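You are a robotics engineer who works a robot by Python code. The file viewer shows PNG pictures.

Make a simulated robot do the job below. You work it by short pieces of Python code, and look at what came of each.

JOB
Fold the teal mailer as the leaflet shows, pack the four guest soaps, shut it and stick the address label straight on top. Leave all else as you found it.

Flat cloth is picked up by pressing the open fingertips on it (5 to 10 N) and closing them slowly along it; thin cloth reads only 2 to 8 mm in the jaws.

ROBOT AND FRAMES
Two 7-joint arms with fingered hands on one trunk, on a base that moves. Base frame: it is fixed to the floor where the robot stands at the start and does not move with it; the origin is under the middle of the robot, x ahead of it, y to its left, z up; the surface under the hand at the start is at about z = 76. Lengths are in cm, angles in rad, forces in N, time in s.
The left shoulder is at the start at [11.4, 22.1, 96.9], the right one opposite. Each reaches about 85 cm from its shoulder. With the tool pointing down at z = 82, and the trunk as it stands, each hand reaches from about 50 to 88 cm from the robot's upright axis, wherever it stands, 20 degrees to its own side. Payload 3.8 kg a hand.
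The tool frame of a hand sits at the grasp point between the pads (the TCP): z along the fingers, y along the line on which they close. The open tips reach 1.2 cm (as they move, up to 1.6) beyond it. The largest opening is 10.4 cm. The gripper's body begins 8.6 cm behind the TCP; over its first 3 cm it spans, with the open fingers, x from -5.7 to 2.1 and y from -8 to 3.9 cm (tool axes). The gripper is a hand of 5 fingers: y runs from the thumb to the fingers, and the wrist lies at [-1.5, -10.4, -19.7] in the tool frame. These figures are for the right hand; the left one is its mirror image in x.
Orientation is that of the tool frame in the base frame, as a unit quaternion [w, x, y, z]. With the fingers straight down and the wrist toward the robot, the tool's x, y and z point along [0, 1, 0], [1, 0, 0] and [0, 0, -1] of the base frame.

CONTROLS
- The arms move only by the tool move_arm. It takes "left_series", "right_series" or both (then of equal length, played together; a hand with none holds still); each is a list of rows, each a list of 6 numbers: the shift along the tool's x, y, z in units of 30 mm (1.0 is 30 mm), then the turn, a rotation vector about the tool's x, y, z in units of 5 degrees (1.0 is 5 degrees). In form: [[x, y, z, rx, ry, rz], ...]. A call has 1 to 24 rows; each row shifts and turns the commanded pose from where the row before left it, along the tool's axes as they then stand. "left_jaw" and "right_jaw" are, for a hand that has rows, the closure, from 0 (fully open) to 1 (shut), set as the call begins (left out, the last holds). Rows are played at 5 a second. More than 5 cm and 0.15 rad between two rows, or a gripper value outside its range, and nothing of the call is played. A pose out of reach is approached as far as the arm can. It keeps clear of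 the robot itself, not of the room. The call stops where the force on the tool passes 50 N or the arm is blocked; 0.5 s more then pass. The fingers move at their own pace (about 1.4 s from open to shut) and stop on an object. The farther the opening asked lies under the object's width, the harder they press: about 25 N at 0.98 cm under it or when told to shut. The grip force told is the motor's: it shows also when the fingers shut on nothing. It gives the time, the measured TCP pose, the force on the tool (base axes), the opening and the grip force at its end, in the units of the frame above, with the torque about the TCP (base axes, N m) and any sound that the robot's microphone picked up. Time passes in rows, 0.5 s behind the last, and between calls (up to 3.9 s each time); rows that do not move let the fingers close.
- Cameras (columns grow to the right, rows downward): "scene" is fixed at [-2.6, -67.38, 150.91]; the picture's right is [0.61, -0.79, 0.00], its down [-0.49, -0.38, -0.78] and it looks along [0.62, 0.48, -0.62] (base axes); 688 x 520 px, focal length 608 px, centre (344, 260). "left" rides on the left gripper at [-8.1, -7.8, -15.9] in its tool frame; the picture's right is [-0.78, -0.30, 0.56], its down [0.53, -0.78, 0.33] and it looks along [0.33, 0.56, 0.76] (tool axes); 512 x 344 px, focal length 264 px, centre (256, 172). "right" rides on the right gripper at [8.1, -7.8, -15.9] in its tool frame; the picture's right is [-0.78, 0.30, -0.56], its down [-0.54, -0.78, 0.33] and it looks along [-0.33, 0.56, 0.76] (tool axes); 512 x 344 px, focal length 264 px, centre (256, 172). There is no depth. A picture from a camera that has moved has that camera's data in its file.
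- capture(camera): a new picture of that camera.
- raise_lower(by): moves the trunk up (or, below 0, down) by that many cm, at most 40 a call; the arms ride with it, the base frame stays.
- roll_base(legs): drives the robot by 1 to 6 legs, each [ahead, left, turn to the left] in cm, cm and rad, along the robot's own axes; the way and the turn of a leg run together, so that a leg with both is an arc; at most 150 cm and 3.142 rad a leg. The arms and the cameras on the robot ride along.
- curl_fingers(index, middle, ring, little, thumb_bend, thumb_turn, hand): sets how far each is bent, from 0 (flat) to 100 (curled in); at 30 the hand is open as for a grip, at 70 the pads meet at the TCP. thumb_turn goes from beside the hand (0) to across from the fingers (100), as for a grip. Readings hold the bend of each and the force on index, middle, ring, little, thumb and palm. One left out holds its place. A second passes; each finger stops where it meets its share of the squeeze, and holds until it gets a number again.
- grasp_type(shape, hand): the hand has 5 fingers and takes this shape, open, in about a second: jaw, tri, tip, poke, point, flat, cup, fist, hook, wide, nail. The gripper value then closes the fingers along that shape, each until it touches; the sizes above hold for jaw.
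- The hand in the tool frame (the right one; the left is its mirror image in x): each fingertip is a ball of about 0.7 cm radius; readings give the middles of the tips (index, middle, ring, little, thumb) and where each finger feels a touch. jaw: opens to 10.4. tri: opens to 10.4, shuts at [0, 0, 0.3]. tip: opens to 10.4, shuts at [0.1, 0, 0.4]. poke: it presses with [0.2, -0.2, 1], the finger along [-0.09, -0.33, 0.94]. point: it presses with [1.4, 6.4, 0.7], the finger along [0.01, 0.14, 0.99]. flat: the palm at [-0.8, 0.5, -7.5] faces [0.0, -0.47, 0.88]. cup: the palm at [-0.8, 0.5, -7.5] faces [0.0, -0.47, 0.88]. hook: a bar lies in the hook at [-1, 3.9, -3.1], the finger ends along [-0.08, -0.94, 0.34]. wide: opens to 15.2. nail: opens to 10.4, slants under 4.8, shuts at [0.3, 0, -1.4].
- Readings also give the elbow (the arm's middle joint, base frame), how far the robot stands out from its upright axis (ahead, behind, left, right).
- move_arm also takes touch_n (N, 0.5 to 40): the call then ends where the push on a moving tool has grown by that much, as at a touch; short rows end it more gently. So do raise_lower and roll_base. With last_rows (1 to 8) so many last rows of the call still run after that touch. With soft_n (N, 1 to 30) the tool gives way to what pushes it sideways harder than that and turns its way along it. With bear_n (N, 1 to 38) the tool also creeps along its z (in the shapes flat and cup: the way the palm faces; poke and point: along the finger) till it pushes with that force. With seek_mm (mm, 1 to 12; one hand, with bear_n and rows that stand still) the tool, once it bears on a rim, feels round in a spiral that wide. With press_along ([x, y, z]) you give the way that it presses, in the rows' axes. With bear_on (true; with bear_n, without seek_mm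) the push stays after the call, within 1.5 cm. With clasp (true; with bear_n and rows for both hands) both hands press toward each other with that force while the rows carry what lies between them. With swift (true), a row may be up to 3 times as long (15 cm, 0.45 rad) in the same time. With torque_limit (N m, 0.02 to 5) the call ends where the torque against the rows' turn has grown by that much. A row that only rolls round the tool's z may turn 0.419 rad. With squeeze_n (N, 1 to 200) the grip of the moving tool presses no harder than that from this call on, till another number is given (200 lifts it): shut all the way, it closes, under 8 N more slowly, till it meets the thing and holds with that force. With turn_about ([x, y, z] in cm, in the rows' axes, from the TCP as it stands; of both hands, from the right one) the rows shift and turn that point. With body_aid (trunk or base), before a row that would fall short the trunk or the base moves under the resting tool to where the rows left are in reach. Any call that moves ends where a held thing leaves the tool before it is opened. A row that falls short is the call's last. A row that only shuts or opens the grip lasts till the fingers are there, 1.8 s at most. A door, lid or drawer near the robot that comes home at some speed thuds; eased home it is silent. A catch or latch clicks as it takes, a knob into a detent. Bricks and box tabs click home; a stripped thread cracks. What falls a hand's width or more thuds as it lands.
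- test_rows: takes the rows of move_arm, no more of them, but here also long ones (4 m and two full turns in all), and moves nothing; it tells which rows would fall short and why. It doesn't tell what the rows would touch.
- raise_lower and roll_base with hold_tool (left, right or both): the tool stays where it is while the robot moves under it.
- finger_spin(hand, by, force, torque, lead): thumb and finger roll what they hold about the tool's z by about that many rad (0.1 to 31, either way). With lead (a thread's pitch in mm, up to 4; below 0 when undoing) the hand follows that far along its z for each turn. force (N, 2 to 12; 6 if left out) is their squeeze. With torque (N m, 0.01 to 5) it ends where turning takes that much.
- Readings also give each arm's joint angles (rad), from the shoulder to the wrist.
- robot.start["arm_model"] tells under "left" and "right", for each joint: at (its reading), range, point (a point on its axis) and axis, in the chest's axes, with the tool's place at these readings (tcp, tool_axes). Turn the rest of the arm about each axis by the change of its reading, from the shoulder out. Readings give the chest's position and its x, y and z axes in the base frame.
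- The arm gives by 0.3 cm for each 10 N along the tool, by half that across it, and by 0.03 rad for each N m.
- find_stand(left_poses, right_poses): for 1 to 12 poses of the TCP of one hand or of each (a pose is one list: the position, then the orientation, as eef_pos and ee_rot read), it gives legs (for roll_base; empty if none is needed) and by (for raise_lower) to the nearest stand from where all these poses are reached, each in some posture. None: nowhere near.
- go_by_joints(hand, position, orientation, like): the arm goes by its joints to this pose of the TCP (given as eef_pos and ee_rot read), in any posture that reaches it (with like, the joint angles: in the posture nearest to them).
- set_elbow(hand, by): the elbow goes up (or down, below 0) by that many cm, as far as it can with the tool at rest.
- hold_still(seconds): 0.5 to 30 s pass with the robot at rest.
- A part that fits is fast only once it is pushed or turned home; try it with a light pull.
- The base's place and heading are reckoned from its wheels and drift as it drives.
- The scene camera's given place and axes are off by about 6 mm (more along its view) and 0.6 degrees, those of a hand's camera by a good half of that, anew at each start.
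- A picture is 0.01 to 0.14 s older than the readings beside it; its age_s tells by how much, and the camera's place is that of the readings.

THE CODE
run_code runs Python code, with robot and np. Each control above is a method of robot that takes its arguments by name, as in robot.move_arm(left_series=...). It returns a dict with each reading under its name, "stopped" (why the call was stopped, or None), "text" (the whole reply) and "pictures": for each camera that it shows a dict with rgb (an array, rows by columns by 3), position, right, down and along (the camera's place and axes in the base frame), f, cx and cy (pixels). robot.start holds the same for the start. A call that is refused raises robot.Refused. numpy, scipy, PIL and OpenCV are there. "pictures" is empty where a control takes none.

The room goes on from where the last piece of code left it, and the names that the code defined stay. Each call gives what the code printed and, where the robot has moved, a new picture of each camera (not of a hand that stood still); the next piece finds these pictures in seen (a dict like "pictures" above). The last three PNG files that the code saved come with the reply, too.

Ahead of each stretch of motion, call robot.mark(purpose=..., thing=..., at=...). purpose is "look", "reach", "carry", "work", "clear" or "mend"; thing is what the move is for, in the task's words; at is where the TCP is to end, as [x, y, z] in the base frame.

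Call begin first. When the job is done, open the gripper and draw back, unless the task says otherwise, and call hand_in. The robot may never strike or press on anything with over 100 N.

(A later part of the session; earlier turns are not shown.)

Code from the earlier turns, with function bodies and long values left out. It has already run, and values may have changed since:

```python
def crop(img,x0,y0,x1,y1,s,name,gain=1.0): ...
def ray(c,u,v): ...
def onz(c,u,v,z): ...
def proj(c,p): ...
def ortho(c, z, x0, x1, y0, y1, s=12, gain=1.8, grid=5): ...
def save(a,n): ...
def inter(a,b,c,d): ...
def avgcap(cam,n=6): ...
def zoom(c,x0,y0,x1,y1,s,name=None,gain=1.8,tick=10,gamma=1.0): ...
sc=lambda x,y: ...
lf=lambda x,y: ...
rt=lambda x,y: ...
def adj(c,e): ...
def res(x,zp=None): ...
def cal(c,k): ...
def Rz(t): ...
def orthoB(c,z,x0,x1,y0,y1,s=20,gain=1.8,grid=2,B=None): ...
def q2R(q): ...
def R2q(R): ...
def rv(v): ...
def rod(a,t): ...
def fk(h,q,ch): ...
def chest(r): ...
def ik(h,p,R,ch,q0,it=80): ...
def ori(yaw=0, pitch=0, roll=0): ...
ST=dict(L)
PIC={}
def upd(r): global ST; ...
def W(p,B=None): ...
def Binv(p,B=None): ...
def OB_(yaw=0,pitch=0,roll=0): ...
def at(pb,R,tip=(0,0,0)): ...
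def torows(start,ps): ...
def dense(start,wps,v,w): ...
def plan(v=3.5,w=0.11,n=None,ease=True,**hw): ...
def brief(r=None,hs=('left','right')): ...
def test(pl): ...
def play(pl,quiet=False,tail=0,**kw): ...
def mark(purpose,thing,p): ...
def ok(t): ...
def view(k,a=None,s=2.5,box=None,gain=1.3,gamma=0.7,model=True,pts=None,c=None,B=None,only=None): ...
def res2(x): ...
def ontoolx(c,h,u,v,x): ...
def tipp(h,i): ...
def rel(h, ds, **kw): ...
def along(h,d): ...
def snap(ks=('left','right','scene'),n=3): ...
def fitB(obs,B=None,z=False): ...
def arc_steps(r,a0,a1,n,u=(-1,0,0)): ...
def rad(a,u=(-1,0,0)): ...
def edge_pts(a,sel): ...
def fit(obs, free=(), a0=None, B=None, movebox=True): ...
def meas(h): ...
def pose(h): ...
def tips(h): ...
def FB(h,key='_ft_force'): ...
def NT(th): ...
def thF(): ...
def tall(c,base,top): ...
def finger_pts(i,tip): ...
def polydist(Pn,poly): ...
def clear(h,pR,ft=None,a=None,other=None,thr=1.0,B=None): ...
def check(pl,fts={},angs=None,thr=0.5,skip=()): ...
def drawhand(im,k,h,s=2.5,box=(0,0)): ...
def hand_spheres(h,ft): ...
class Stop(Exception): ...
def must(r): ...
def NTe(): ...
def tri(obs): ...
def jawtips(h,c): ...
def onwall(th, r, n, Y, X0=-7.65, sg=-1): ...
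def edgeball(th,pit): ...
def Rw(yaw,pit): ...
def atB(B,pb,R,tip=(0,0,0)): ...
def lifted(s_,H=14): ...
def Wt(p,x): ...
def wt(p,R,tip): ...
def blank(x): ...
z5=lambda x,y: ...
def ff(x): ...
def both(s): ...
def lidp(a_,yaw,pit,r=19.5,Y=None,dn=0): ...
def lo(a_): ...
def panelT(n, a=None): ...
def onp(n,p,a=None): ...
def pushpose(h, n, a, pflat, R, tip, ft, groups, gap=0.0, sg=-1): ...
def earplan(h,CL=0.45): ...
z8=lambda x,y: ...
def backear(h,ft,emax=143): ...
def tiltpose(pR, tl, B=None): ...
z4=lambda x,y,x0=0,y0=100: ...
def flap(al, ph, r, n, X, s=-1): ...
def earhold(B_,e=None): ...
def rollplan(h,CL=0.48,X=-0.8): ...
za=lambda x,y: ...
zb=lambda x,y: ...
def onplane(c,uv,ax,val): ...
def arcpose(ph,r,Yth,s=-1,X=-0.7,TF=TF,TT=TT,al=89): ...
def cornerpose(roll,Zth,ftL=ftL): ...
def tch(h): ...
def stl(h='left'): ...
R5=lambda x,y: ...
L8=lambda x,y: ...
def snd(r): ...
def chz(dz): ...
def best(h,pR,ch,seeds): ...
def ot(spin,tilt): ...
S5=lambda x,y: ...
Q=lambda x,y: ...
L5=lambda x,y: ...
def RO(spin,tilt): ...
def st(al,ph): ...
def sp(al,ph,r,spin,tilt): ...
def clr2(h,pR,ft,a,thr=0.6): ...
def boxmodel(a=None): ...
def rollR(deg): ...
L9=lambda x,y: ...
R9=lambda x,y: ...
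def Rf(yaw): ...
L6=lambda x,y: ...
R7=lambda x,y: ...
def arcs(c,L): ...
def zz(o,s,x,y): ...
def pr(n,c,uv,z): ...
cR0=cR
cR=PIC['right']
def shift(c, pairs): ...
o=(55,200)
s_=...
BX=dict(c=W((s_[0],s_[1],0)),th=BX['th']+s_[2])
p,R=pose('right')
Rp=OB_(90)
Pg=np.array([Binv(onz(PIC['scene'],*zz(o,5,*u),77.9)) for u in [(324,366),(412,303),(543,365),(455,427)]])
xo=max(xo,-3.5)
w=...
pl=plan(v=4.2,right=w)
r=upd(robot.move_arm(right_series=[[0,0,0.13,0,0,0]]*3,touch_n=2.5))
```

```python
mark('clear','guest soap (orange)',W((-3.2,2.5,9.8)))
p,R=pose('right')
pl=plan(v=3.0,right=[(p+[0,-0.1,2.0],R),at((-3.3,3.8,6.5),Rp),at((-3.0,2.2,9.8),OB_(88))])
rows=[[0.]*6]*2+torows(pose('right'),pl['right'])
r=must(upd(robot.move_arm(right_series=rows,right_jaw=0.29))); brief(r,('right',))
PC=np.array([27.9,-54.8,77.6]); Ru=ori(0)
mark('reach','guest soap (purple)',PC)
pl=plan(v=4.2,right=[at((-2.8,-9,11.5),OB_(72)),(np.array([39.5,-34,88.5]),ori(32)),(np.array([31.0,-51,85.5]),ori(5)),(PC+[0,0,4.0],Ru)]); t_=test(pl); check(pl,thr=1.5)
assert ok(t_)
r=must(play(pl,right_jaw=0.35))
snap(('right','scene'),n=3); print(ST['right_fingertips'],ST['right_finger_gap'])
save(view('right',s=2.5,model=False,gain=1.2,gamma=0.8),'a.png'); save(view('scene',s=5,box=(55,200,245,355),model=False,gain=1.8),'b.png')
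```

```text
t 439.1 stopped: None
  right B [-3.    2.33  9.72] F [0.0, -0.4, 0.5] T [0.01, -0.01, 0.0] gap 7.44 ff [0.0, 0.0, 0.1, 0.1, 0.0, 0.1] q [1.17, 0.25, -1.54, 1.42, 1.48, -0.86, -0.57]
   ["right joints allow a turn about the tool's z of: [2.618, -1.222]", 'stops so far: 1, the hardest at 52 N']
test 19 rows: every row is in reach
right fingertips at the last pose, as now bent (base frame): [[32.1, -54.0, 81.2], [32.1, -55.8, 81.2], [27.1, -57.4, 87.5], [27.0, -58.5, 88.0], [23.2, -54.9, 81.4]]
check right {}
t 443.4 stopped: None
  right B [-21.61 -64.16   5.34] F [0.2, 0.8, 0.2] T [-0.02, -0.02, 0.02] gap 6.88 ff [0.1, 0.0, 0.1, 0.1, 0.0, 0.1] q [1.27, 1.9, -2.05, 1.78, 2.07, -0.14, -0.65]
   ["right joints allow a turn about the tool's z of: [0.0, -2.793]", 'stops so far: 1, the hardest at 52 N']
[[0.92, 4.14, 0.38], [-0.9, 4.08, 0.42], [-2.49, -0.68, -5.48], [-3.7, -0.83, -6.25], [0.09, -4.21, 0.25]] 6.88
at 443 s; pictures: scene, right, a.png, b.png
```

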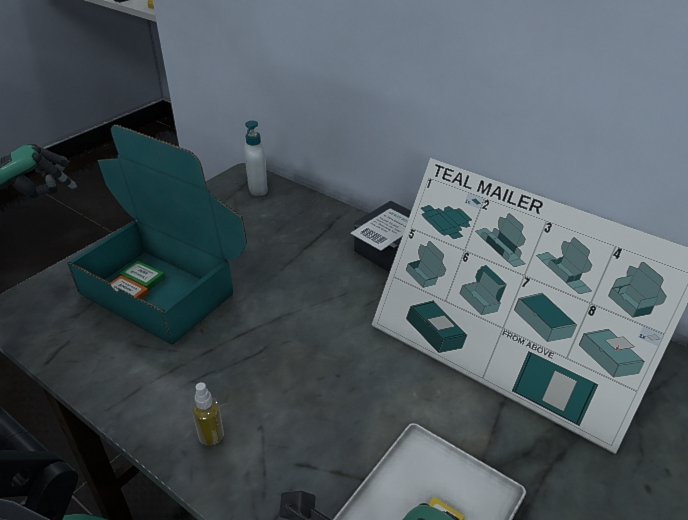

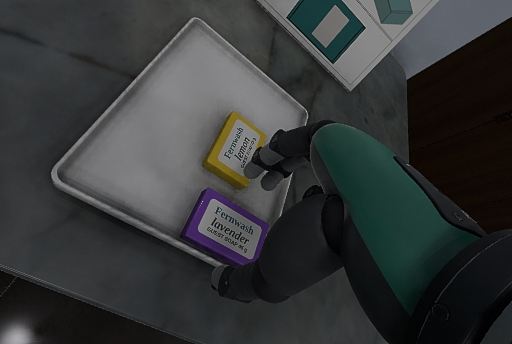

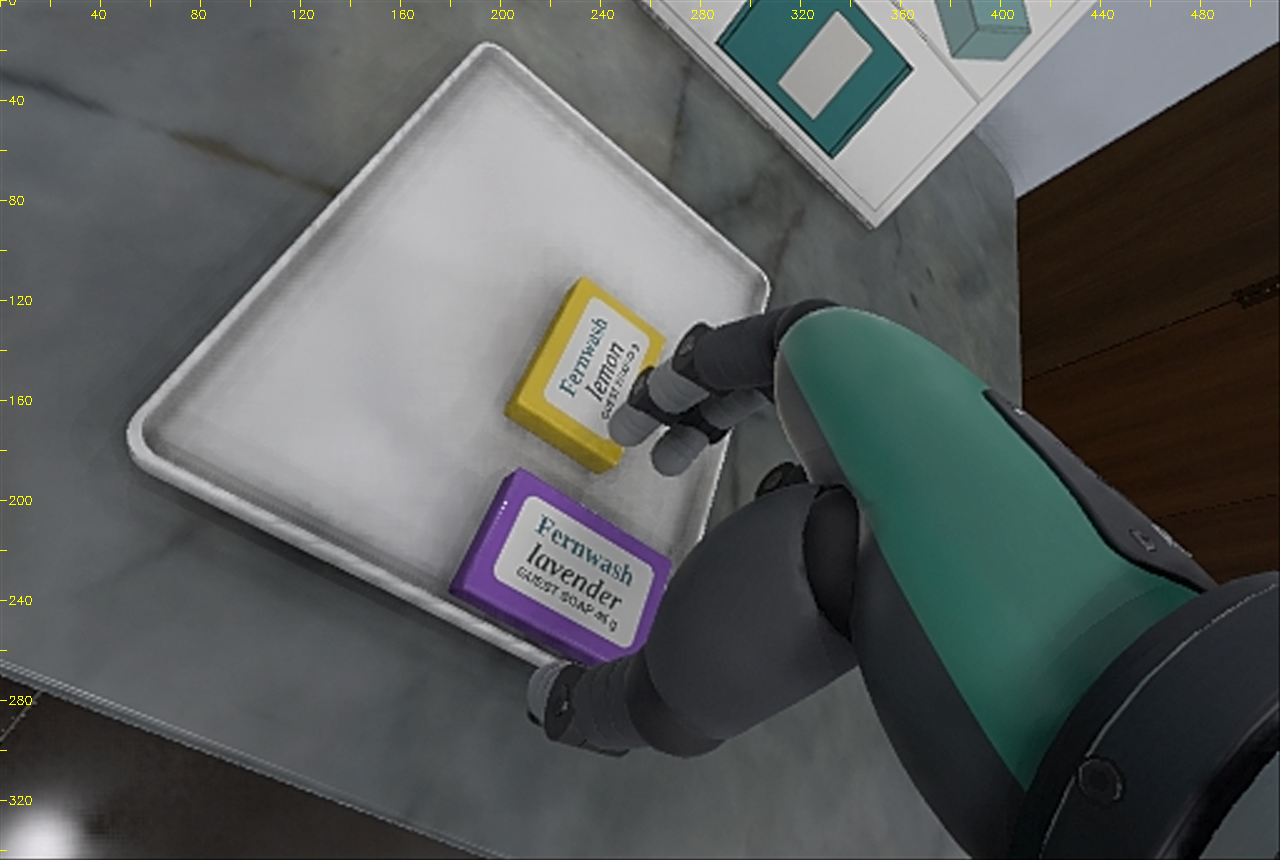

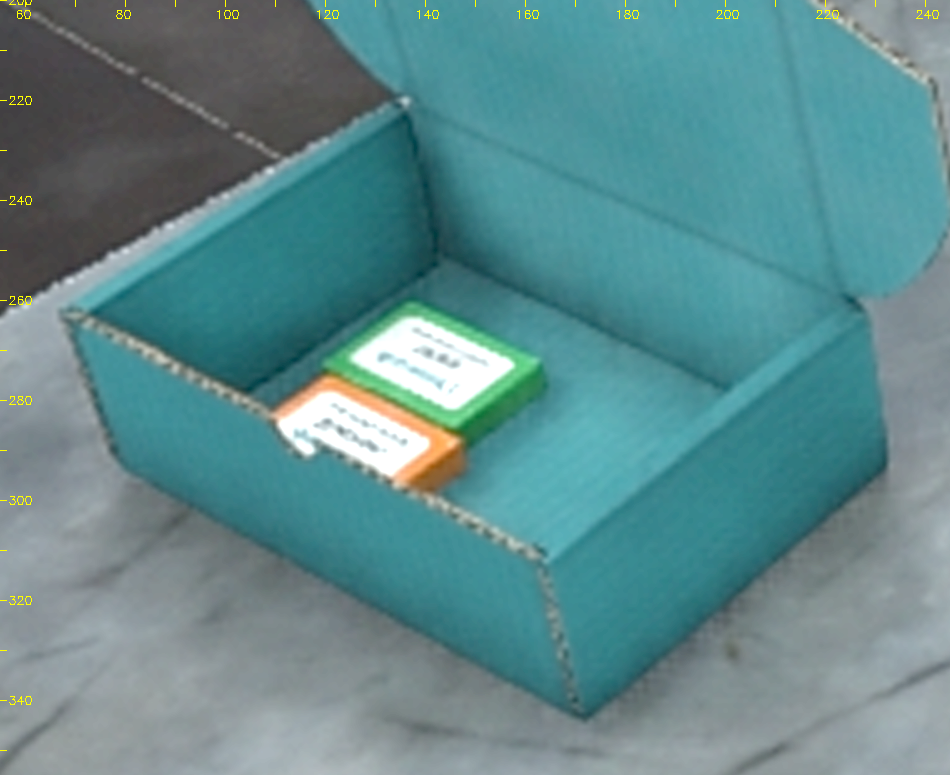

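```python
cR=PIC['right']
save(view('right',s=8,box=(160,160,290,280),model=False,gain=1.5,gamma=0.7),'a.png')
print('purple',[np.round(onz(cR,*Q(*u),77.9),2).tolist() for u in [(522,468),(671,559),(467,589),(607,660)]])
print('yellow',[np.round(onz(cR,*Q(*u),77.9),2).tolist() for u in [(586,277),(664,338),(518,398),(617,460)]])
for z in (77.0,77.3,77.6): print(z,'rim',[np.round(onz(cR,*Q(*u),z),2).tolist() for u in [(160,468),(400,586),(540,658),(706,530),(725,440)]])
print(tri([(cR0,Q(340,277)),(cR,Q(488,42))]),tri([(cR0,Q(631,595)),(cR,Q(769,284))]),tri([(cR0,Q(329,582)),(cR,Q(586,277))]),tri([(cR0,Q(124,770)),(cR,Q(518,398))]))
```

```text
purple [[30.4, -52.45, 77.9], [30.42, -59.23, 77.9], [25.86, -52.56, 77.9], [25.93, -57.98, 77.9]]
yellow [[39.51, -51.35, 77.9], [39.43, -55.64, 77.9], [32.7, -51.19, 77.9], [32.81, -55.66, 77.9]]
77.0 rim [[25.2, -43.73, 77.0], [25.27, -50.86, 77.0], [25.23, -56.05, 77.0], [32.9, -60.99, 77.0], [37.5, -60.68, 77.0]]
77.3 rim [[25.13, -43.78, 77.3], [25.2, -50.81, 77.3], [25.16, -55.93, 77.3], [32.72, -60.8, 77.3], [37.26, -60.49, 77.3]]
77.6 rim [[25.05, -43.83, 77.6], [25.12, -50.76, 77.6], [25.08, -55.8, 77.6], [32.54, -60.6, 77.6], [37.01, -60.29, 77.6]]
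[ 47.43 -42.68  77.77] [ 47.57 -60.23  77.58] [ 39.34 -51.2   78.11] [ 32.61 -51.19  78.04]
at 443 s; pictures: a.png
```

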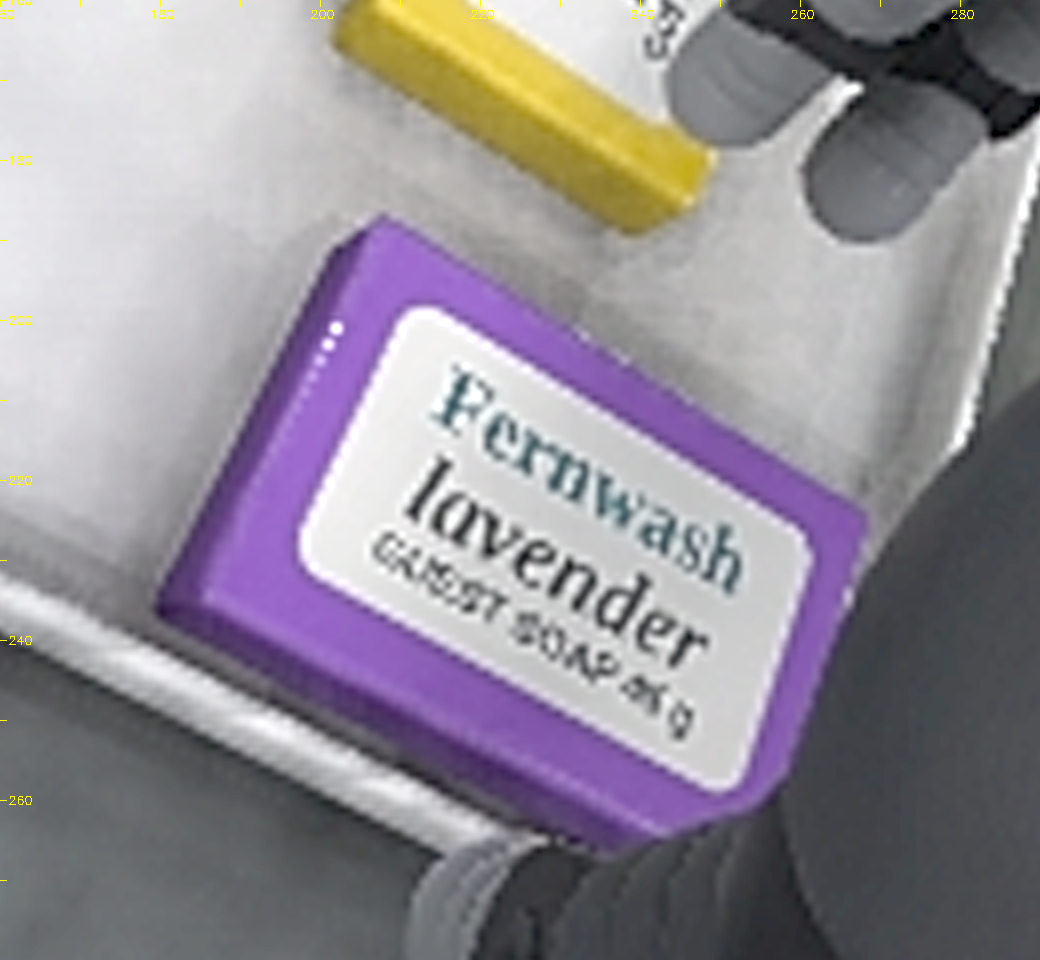

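```python
Ru=ori(-0.3); gp=np.array([28.3,-57.5,78.85])
mark('reach','guest soap (purple)',(29.9,-57.5,77.65))
pl=plan(v=1.3,right=[(gp+[-0.1,0.3,0.9],Ru),(gp,Ru)]); r=must(play(pl,right_jaw=0.49)); print(meas('right')[0],ST['right_fingertips'])
snap(('right',),n=3)
save(view('right',s=6,box=(160,140,320,300),model=False,gain=1.5,gamma=0.7),'a.png')
```

```text
t 444.9 stopped: None
  right B [-21.4  -66.89   2.62] F [-0.1, -0.1, -0.7] T [-0.02, 0.02, -0.04] gap 5.3 ff [0.0, 0.0, 0.1, 0.0, 0.0, 0.0] q [1.66, 1.86, -2.39, 1.6, 2.28, -0.21, -0.93]
   ["right joints allow a turn about the tool's z of: [0.0, -0.698]", 'stops so far: 1, the hardest at 52 N']
[ 28.23 -57.55  78.9 ] [[0.96, 3.32, 0.37], [-0.89, 3.39, 0.45], [-2.49, -0.68, -5.48], [-3.7, -0.83, -6.25], [0.0, -3.43, 0.34]]
at 445 s; pictures: scene, right, a.png
```

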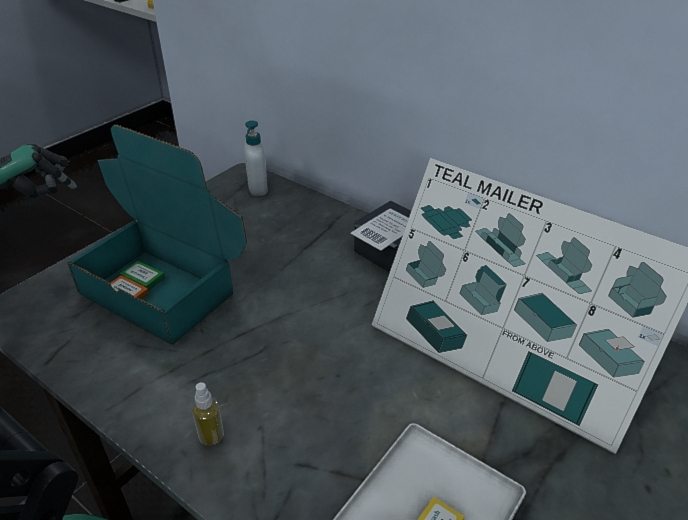

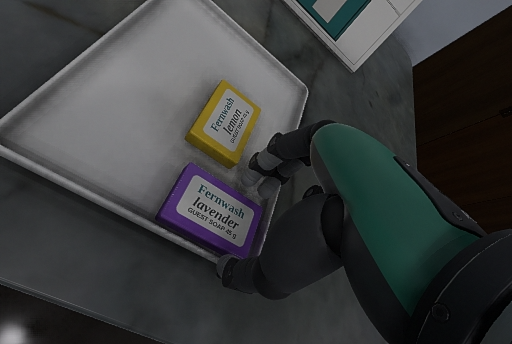

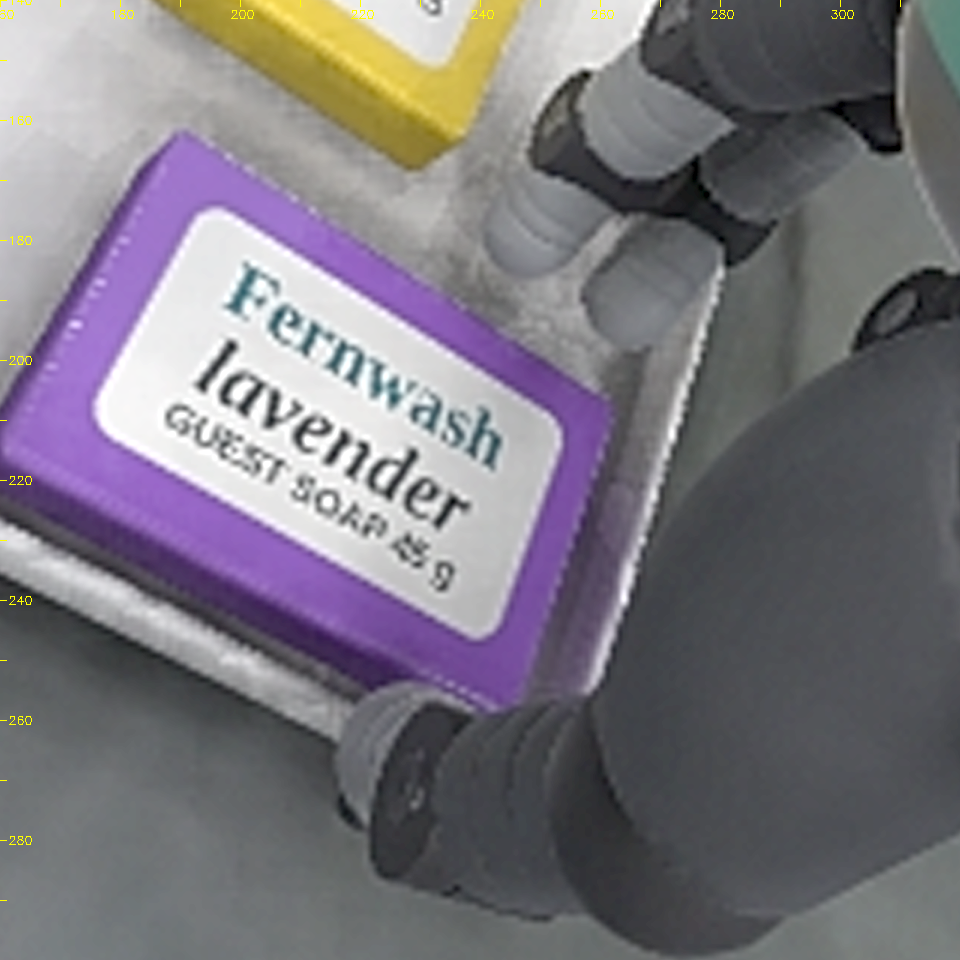

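```python
p,R=pose('right')
ps=[(np.array([x,-57.5,z]),Ru) for x,z in [(28.5,78.72),(29.0,78.68),(29.5,78.62),(29.9,78.45),(30.02,78.05),(30.05,77.68)]]
r=upd(robot.move_arm(right_series=torows(pose('right'),ps),touch_n=5)); brief(r,('right',)); print(meas('right')[0])
snap(('right',),n=2)
save(view('right',s=6,box=(160,140,320,300),model=False,gain=1.5,gamma=0.7),'a.png')
```

```text
t 446.6 stopped: None
  right B [-19.57 -67.05   1.32] F [-0.2, 0.2, 0.5] T [0.0, -0.01, -0.01] gap 5.26 ff [0.0, 0.0, 0.0, 0.0, 0.0, 0.0] q [1.77, 1.78, -2.53, 1.54, 2.36, -0.18, -0.96]
   ["right joints allow a turn about the tool's z of: [0.0, 0.0]", 'stops so far: 1, the hardest at 52 N']
[ 30.07 -57.57  77.6 ]
at 447 s; pictures: scene, right, a.png
```

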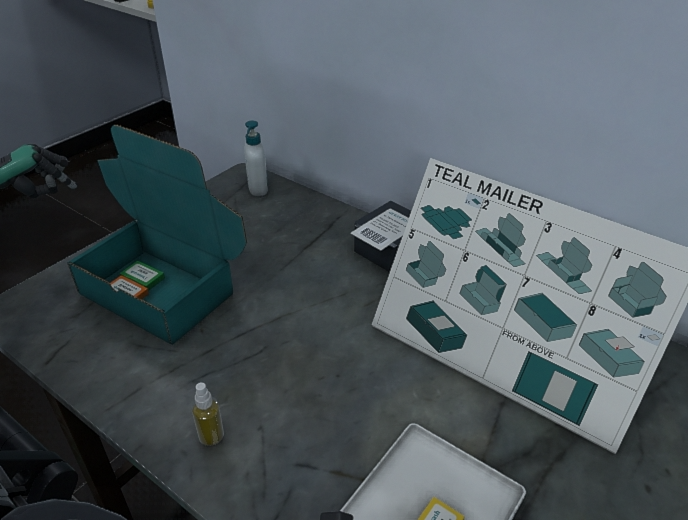

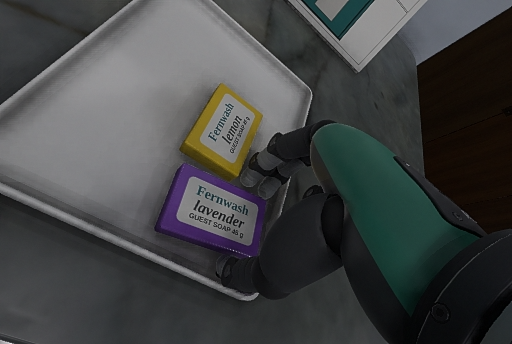

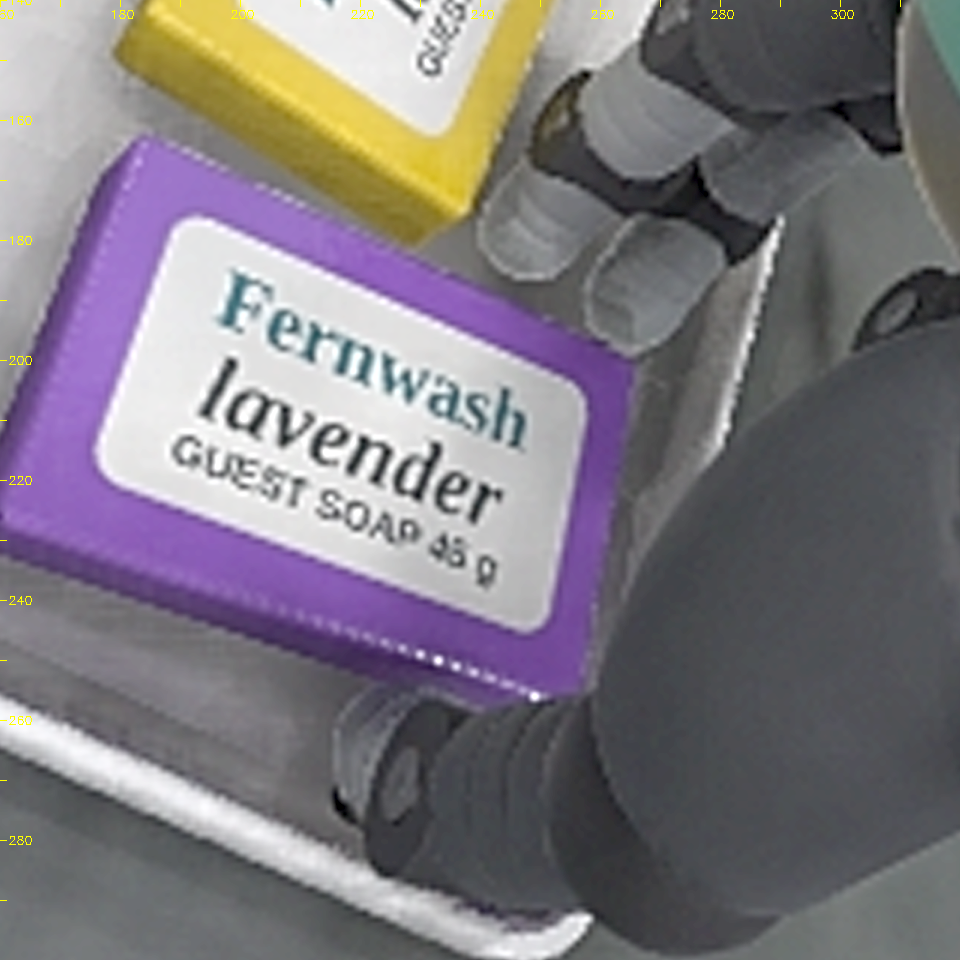

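```python
cR=PIC['right']; p,R=meas('right'); o=(160,140)
C=[R.T@(onz(cR,*zz(o,6,*u),78.0)-p) for u in [(143,136),(637,370),(580,700)]]; print(np.round(C,2))
dx=-0.1 if C[1][0]>-1.45 else 0
r=upd(robot.move_arm(right_series=[[dx,-0.08,0,0,0,0],[0,0,0,0,0,0]],right_jaw=0.68,squeeze_n=12)); brief(r,('right',)); print(ST['right_fingertips'])
snap(('right',),n=2)
save(view('right',s=6,box=(160,140,320,300),model=False,gain=1.5,gamma=0.7),'a.png')
```

```text
[[ 5.94  0.94 -0.4 ]
 [-0.9   1.92 -0.41]
 [-1.55 -2.24 -0.39]]
t 447.4 stopped: None
  right B [-19.93 -66.95   1.4 ] F [-0.8, -0.1, -0.5] T [0.0, 0.0, -0.03] gap 4.42 ff [1.1, 1.3, 0.1, 0.1, 2.2, 0.0] q [1.78, 1.79, -2.54, 1.54, 2.36, -0.18, -0.98]
   ['right_touch: [[0.83, 2.16, 0.39], [-0.78, 2.29, 0.45], -, -, [0.15, -2.48, 0.22]]', "right joints allow a turn about the tool's z of: [0.0, 0.0]", 'stops so far: 1, the hardest at 52 N']
[[0.84, 2.67, 0.42], [-0.93, 2.88, 0.4], [-2.49, -0.68, -5.48], [-3.7, -0.83, -6.25], [0.07, -3.15, 0.37]]
at 447 s; pictures: scene, right, a.png
```

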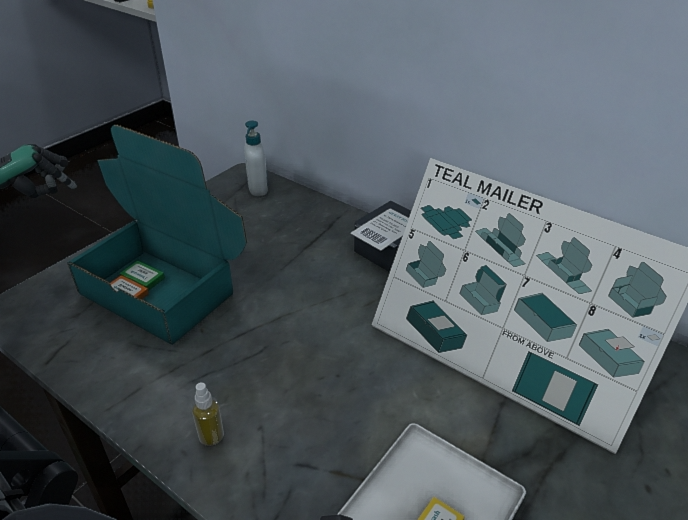

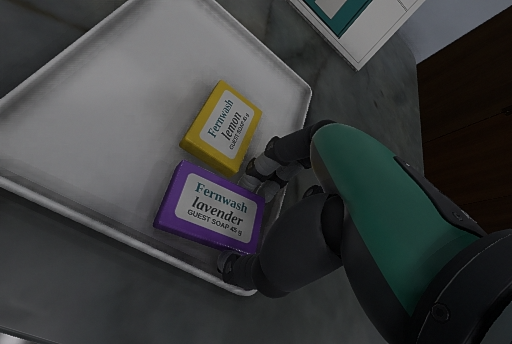

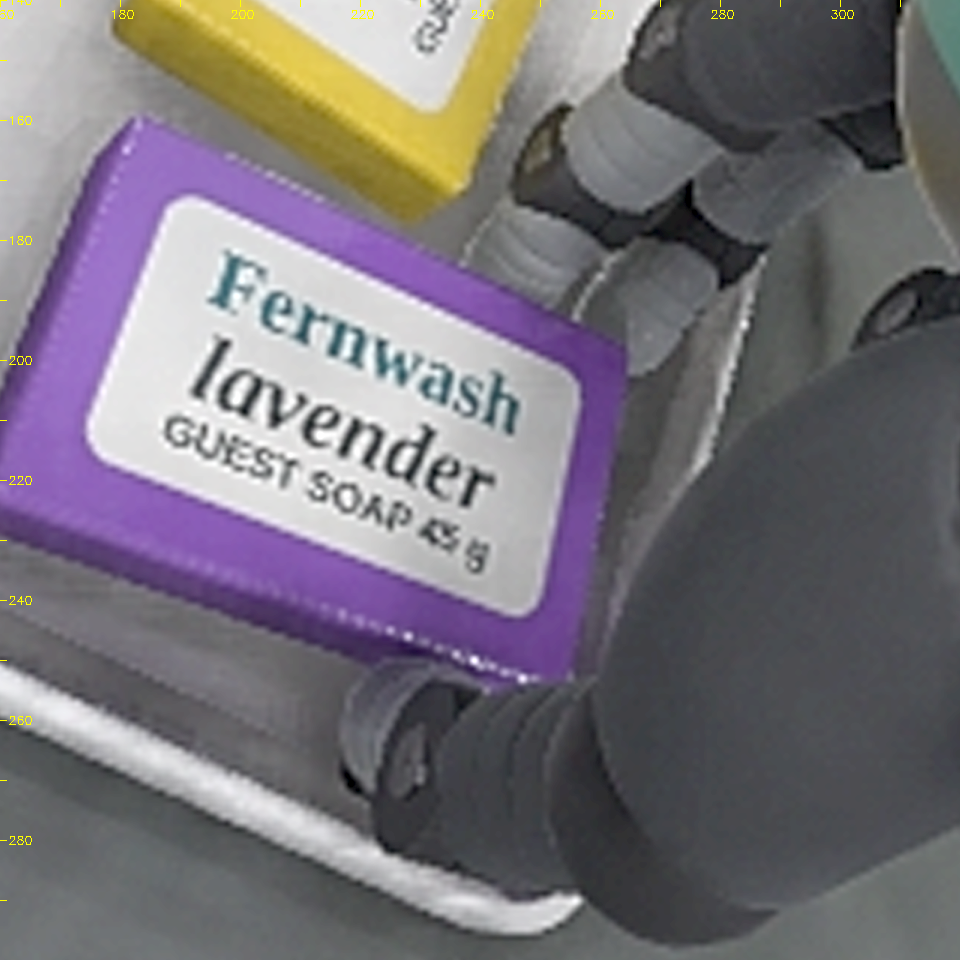

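```python
mark('carry','guest soap (purple)',W((1.5,-4.8,1.35)))
r=upd(robot.move_arm(right_series=[[0,0,0,0,0,0],[0,0,-0.1,0,0,0],[0.03,0,-0.3,0,0,0],[0.1,0,-0.4,0,0,0]])); brief(r,('right',)); print(ST['right_fingertips'])
snap(('right',),n=2)
save(view('right',s=6,box=(140,140,320,300),model=False,gain=1.5,gamma=0.7),'a.png')
```

```text
t 448.7 stopped: None
  right B [-19.85 -66.87   3.79] F [0.3, 0.5, -1.3] T [0.0, 0.0, 0.02] gap 4.07 ff [5.3, 6.0, 0.1, 0.0, 11.4, 0.0] q [1.54, 1.82, -2.26, 1.62, 2.21, -0.2, -0.8]
   ['right_touch: [[0.83, 2.21, 0.47], [-0.91, 2.36, 0.46], -, -, [0.09, -2.38, 0.3]]', "right joints allow a turn about the tool's z of: [0.0, -0.873]", 'stops so far: 1, the hardest at 52 N']
[[0.8, 2.73, 0.43], [-0.93, 2.88, 0.4], [-2.54, -0.62, -6.54], [-3.71, -0.63, -7.01], [0.07, -2.93, 0.37]]
at 449 s; pictures: scene, right, a.png
```

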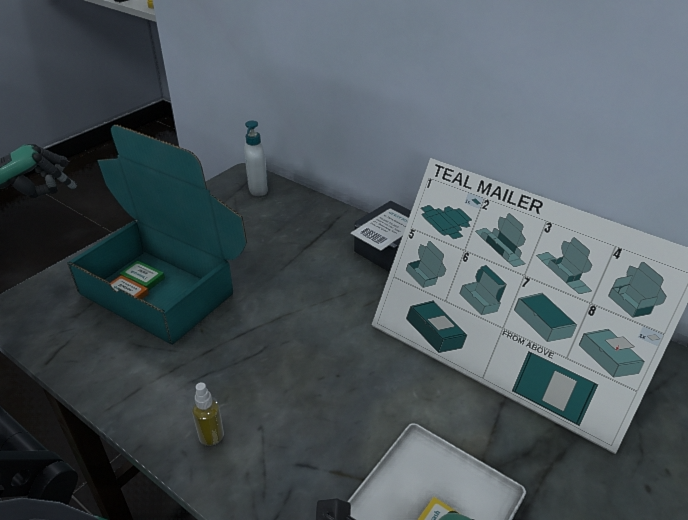

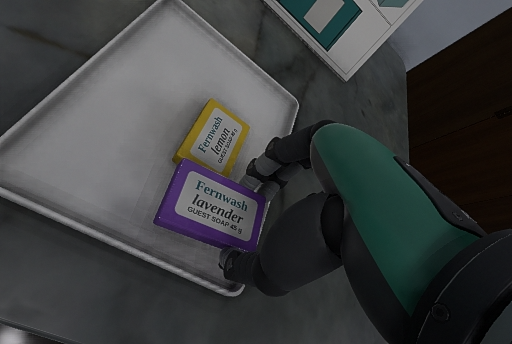

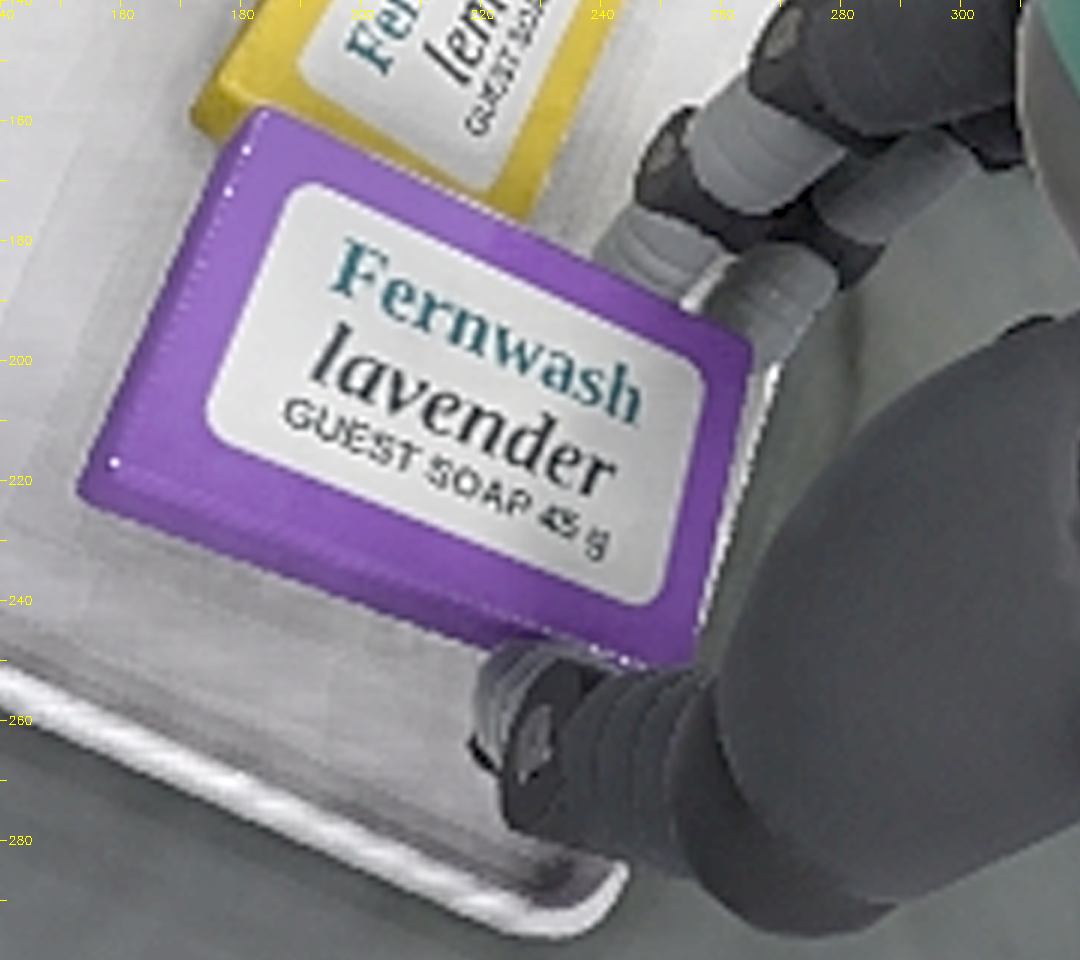

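```python
cR=PIC['right']; p,R=meas('right'); o=(140,140)
for dz in (0.2,0.45):
    C=np.array([R.T@(onz(cR,*zz(o,6,*u),p[2]+dz)-p) for u in [(262,105),(753,345),(697,662),(103,470)]]); print(np.round(C,2).tolist(),np.round(np.linalg.norm(np.roll(C,-1,0)-C,axis=1),2))
cen=C.mean(0); e=(C[0]-C[1]+C[3]-C[2]); sk=np.degrees(np.arctan2(e[1],e[0])); print(cen,sk)
Rp=OB_(sk*1.0,2.0)
ex=Rz(-BX['th'])@Rp@(e/np.linalg.norm(e)); print('long axis in box',ex)
tgt=at((1.35,-2.55,1.35),Rp,(cen[0],cen[1],0)); print(Binv(tgt[0]),clear('right',tgt,thr=1.5))
```

```text
[[6.0, 1.41, -0.22], [-0.95, 2.35, -0.2], [-1.58, -1.77, -0.19], [5.51, -3.03, -0.21]] [7.01 4.17 7.2  4.47]
[[6.03, 1.27, -0.47], [-0.81, 2.19, -0.45], [-1.43, -1.87, -0.44], [5.54, -3.11, -0.46]] [6.9  4.1  7.08 4.4 ]
[ 2.33 -0.38 -0.46] -8.87054872033606
long axis in box [ 0.  1. -0.]
[ 1.37 -4.91  1.36] {'tht-table': 0.1, 'f0t-table': 0.3, 'f1t-table': 0.4, 'f3-iR': 0.7, 'f1-B': 1.2, 'f0-B': 1.3, 'f3-eBR': 1.3, 'f3-oR': 1.4}
at 449 s; pictures: none, as the robot has not moved
```

```python
p,R=pose('right'); tb=Binv(tgt[0])
w=[(p+[1.0,2.0,4.0],R),(np.array([38.0,-38,88.5]),ori(-1)),at((-1.0,-17,12.0),OB_(-7,1)),at(tb+[-0.6,-0.9,9.4],Rp),at(tb+[-0.15,0.1,5.0],Rp),at(tb+[0,0,0.9],Rp)]
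pl=plan(v=4.2,right=w); t_=test(pl); check(pl,thr=1.2); assert ok(t_)
r=must(play(pl))
r=upd(robot.move_arm(right_series=[[0,0,0.13,0,0,0]]*3,touch_n=2.5)); brief(r,('right',))
snap(('right','scene'),n=2)
save(view('right',s=2.5,gain=1.3),'a.png')
```

```text
test 20 rows: every row is in reach
right fingertips at the last pose, as now bent (base frame): [[48.9, 6.6, 78.5], [49.0, 4.9, 78.5], [45.2, 3.5, 85.3], [45.0, 2.4, 85.8], [43.3, 6.3, 78.4]]
check right {'f3-iR': (0.9, 19), 'tht-table': (1.0, 19)}
t 453.3 stopped: None
  right B [ 1.27 -4.79  2.67] F [-0.1, -0.1, -0.5] T [-0.01, -0.01, 0.02] gap 4.05 ff [5.3, 5.4, 0.1, 0.0, 11.0, 0.0] q [1.09, 0.2, -1.73, 1.48, 0.34, -1.3, 1.69]
   ['right_touch: [[0.78, 2.15, 0.49], [-0.92, 2.3, 0.41], -, -, [0.17, -2.45, 0.3]]', "right joints allow a turn about the tool's z of: [1.222, -1.222]", 'stops so far: 1, the hardest at 52 N']
t 454.3 stopped: None
  right B [ 1.4  -4.95  1.48] F [-0.2, -0.1, -1.1] T [0.02, 0.02, -0.01] gap 4.03 ff [5.3, 5.5, 0.1, 0.0, 11.0, 0.0] q [1.07, 0.18, -1.74, 1.45, 0.32, -1.27, 1.69]
   ['right_touch: [[0.78, 2.23, 0.42], [-0.89, 2.26, 0.43], -, -, [0.11, -2.39, 0.27]]', "right joints allow a turn about the tool's z of: [1.222, -1.222]", 'stops so far: 1, the hardest at 52 N']
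at 454 s; pictures: scene, right, a.png
```

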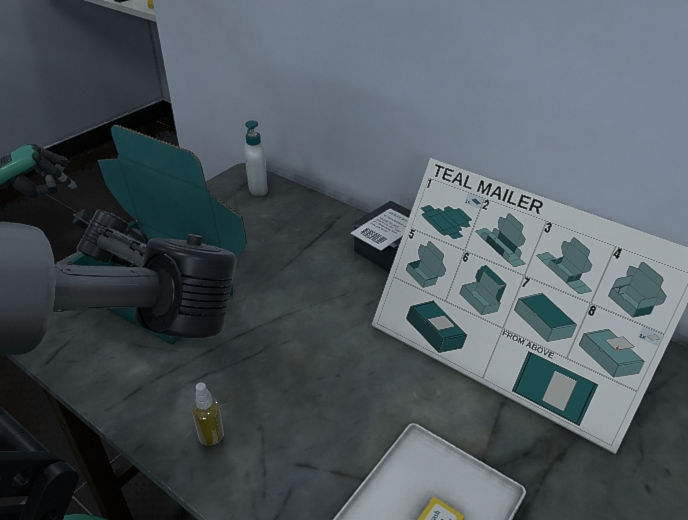

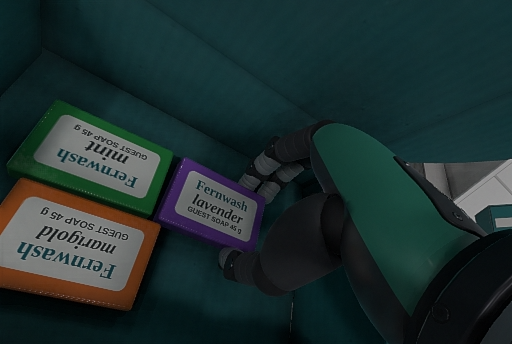

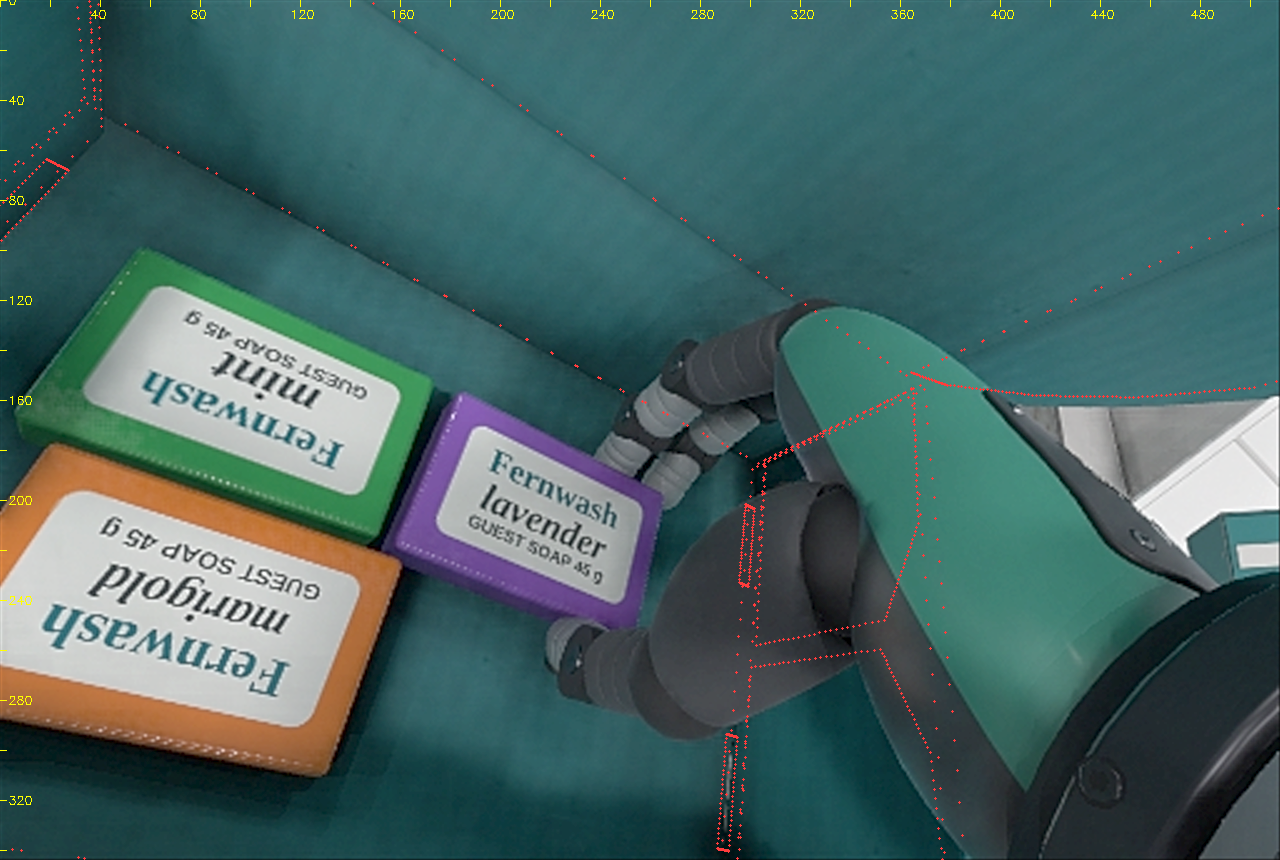

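```python
snap(('right',),n=10)
save(view('right',s=14,box=(262,280,322,344),model=False,gain=2.2,gamma=0.7),'a.png')
save(view('right',s=12,box=(0,30,70,110),model=False,gain=2.2,gamma=0.7),'b.png')
```

```text
at 454 s; pictures: a.png, b.png
```

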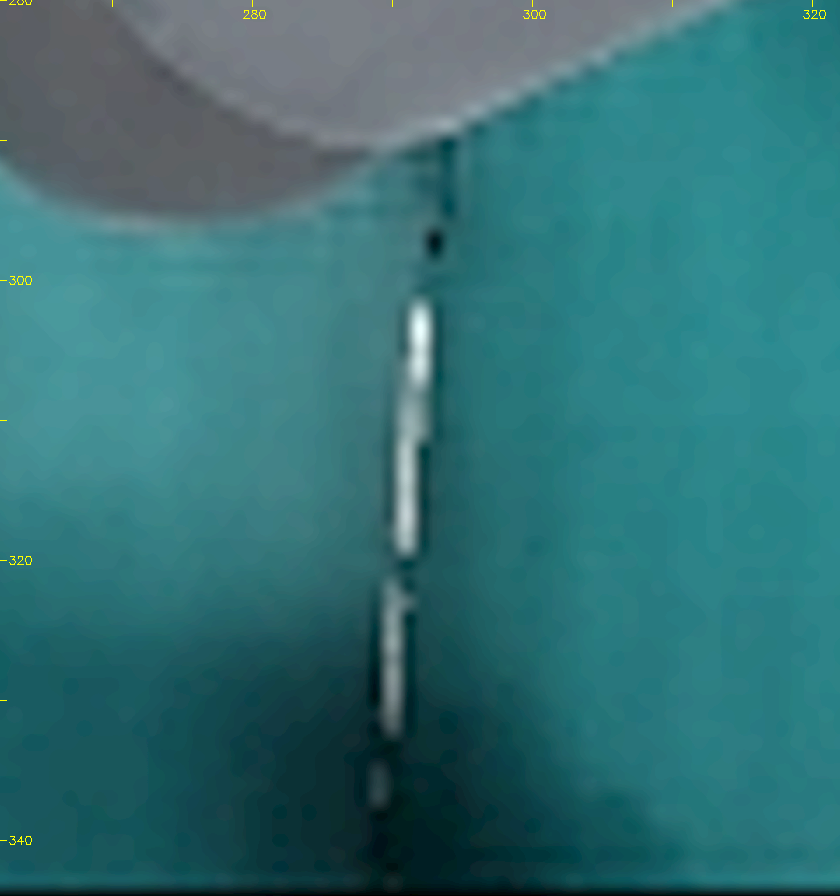

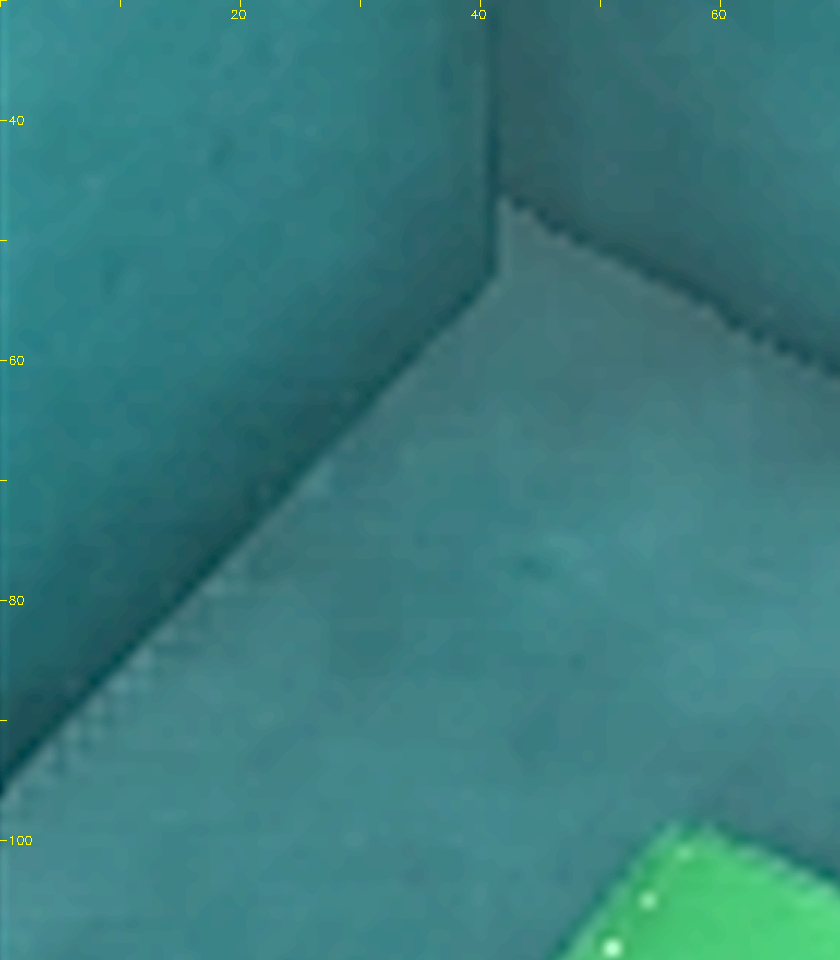

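```python
mark('clear','guest soap (purple)',W((0.8,-5.5,10)))
p,R=pose('right')
pl=plan(v=3.0,right=[(p+[-0.1,0.1,2.0],R),at((1.0,-4.7,6.5),Rp),at((0.5,-5.5,10.0),Rp)])
dn=[[0,0,0.05,0,0,0],[0.]*6]
rows=dn+torows((p+R[:,2]*0.15,R),pl['right'])
r=must(upd(robot.move_arm(right_series=rows,right_jaw=0.53))); brief(r,('right',))
YC=np.array([36.08,-53.45,77.6]); Ry=ori(0)
mark('reach','guest soap (yellow)',YC)
pl=plan(v=4.2,right=[at((-2.0,-18,12.0),OB_(-7)),(np.array([38.5,-38,87.0]),ori(-1)),(YC+[0.2,1.0,5.5],Ry),(YC+[0,0,2.2],Ry)]); t_=test(pl); check(pl,fts={'right':jawtips('right',0.22)},thr=1.0); assert ok(t_)
r=must(play(pl,right_jaw=0.2))
snap(('right','scene'),n=3); print(ST['right_fingertips'],ST['right_finger_gap'])
save(view('right',s=2.5,model=False,gain=1.2,gamma=0.8),'a.png'); save(view('scene',s=5,box=(55,200,245,355),model=False,gain=1.8),'b.png')
```

```text
t 456.0 stopped: None
  right B [ 0.51 -5.37 10.05] F [0.7, 0.6, 0.3] T [-0.02, 0.02, 0.01] gap 4.89 ff [0.0, 0.0, 0.0, 0.1, 0.0, 0.0] q [1.18, 0.27, -1.66, 1.7, 0.42, -1.45, 1.66]
   ["right joints allow a turn about the tool's z of: [1.92, -1.222]", 'stops so far: 1, the hardest at 52 N']
test 16 rows: every row is in reach
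right fingertips at the last pose, as now bent (base frame): [[39.3, -52.7, 79.5], [39.4, -54.4, 79.5], [35.5, -56.1, 85.6], [35.4, -57.3, 86.3], [32.9, -53.6, 79.6]]
check right {}
t 459.6 stopped: None
  right B [-13.19 -63.51   3.58] F [0.7, 0.2, -0.3] T [0.0, -0.02, -0.01] gap 8.34 ff [0.1, 0.0, 0.0, 0.0, 0.0, 0.1] q [0.97, 1.64, -1.72, 1.61, 1.74, -0.12, -0.18]
   ["right joints allow a turn about the tool's z of: [0.0, 0.0]", 'stops so far: 1, the hardest at 52 N']
[[0.75, 4.82, 0.49], [-0.78, 4.81, 0.42], [-2.52, -0.64, -5.6], [-3.73, -0.79, -6.33], [-0.02, -5.01, 0.29]] 8.34
at 460 s; pictures: scene, right, a.png, b.png
```

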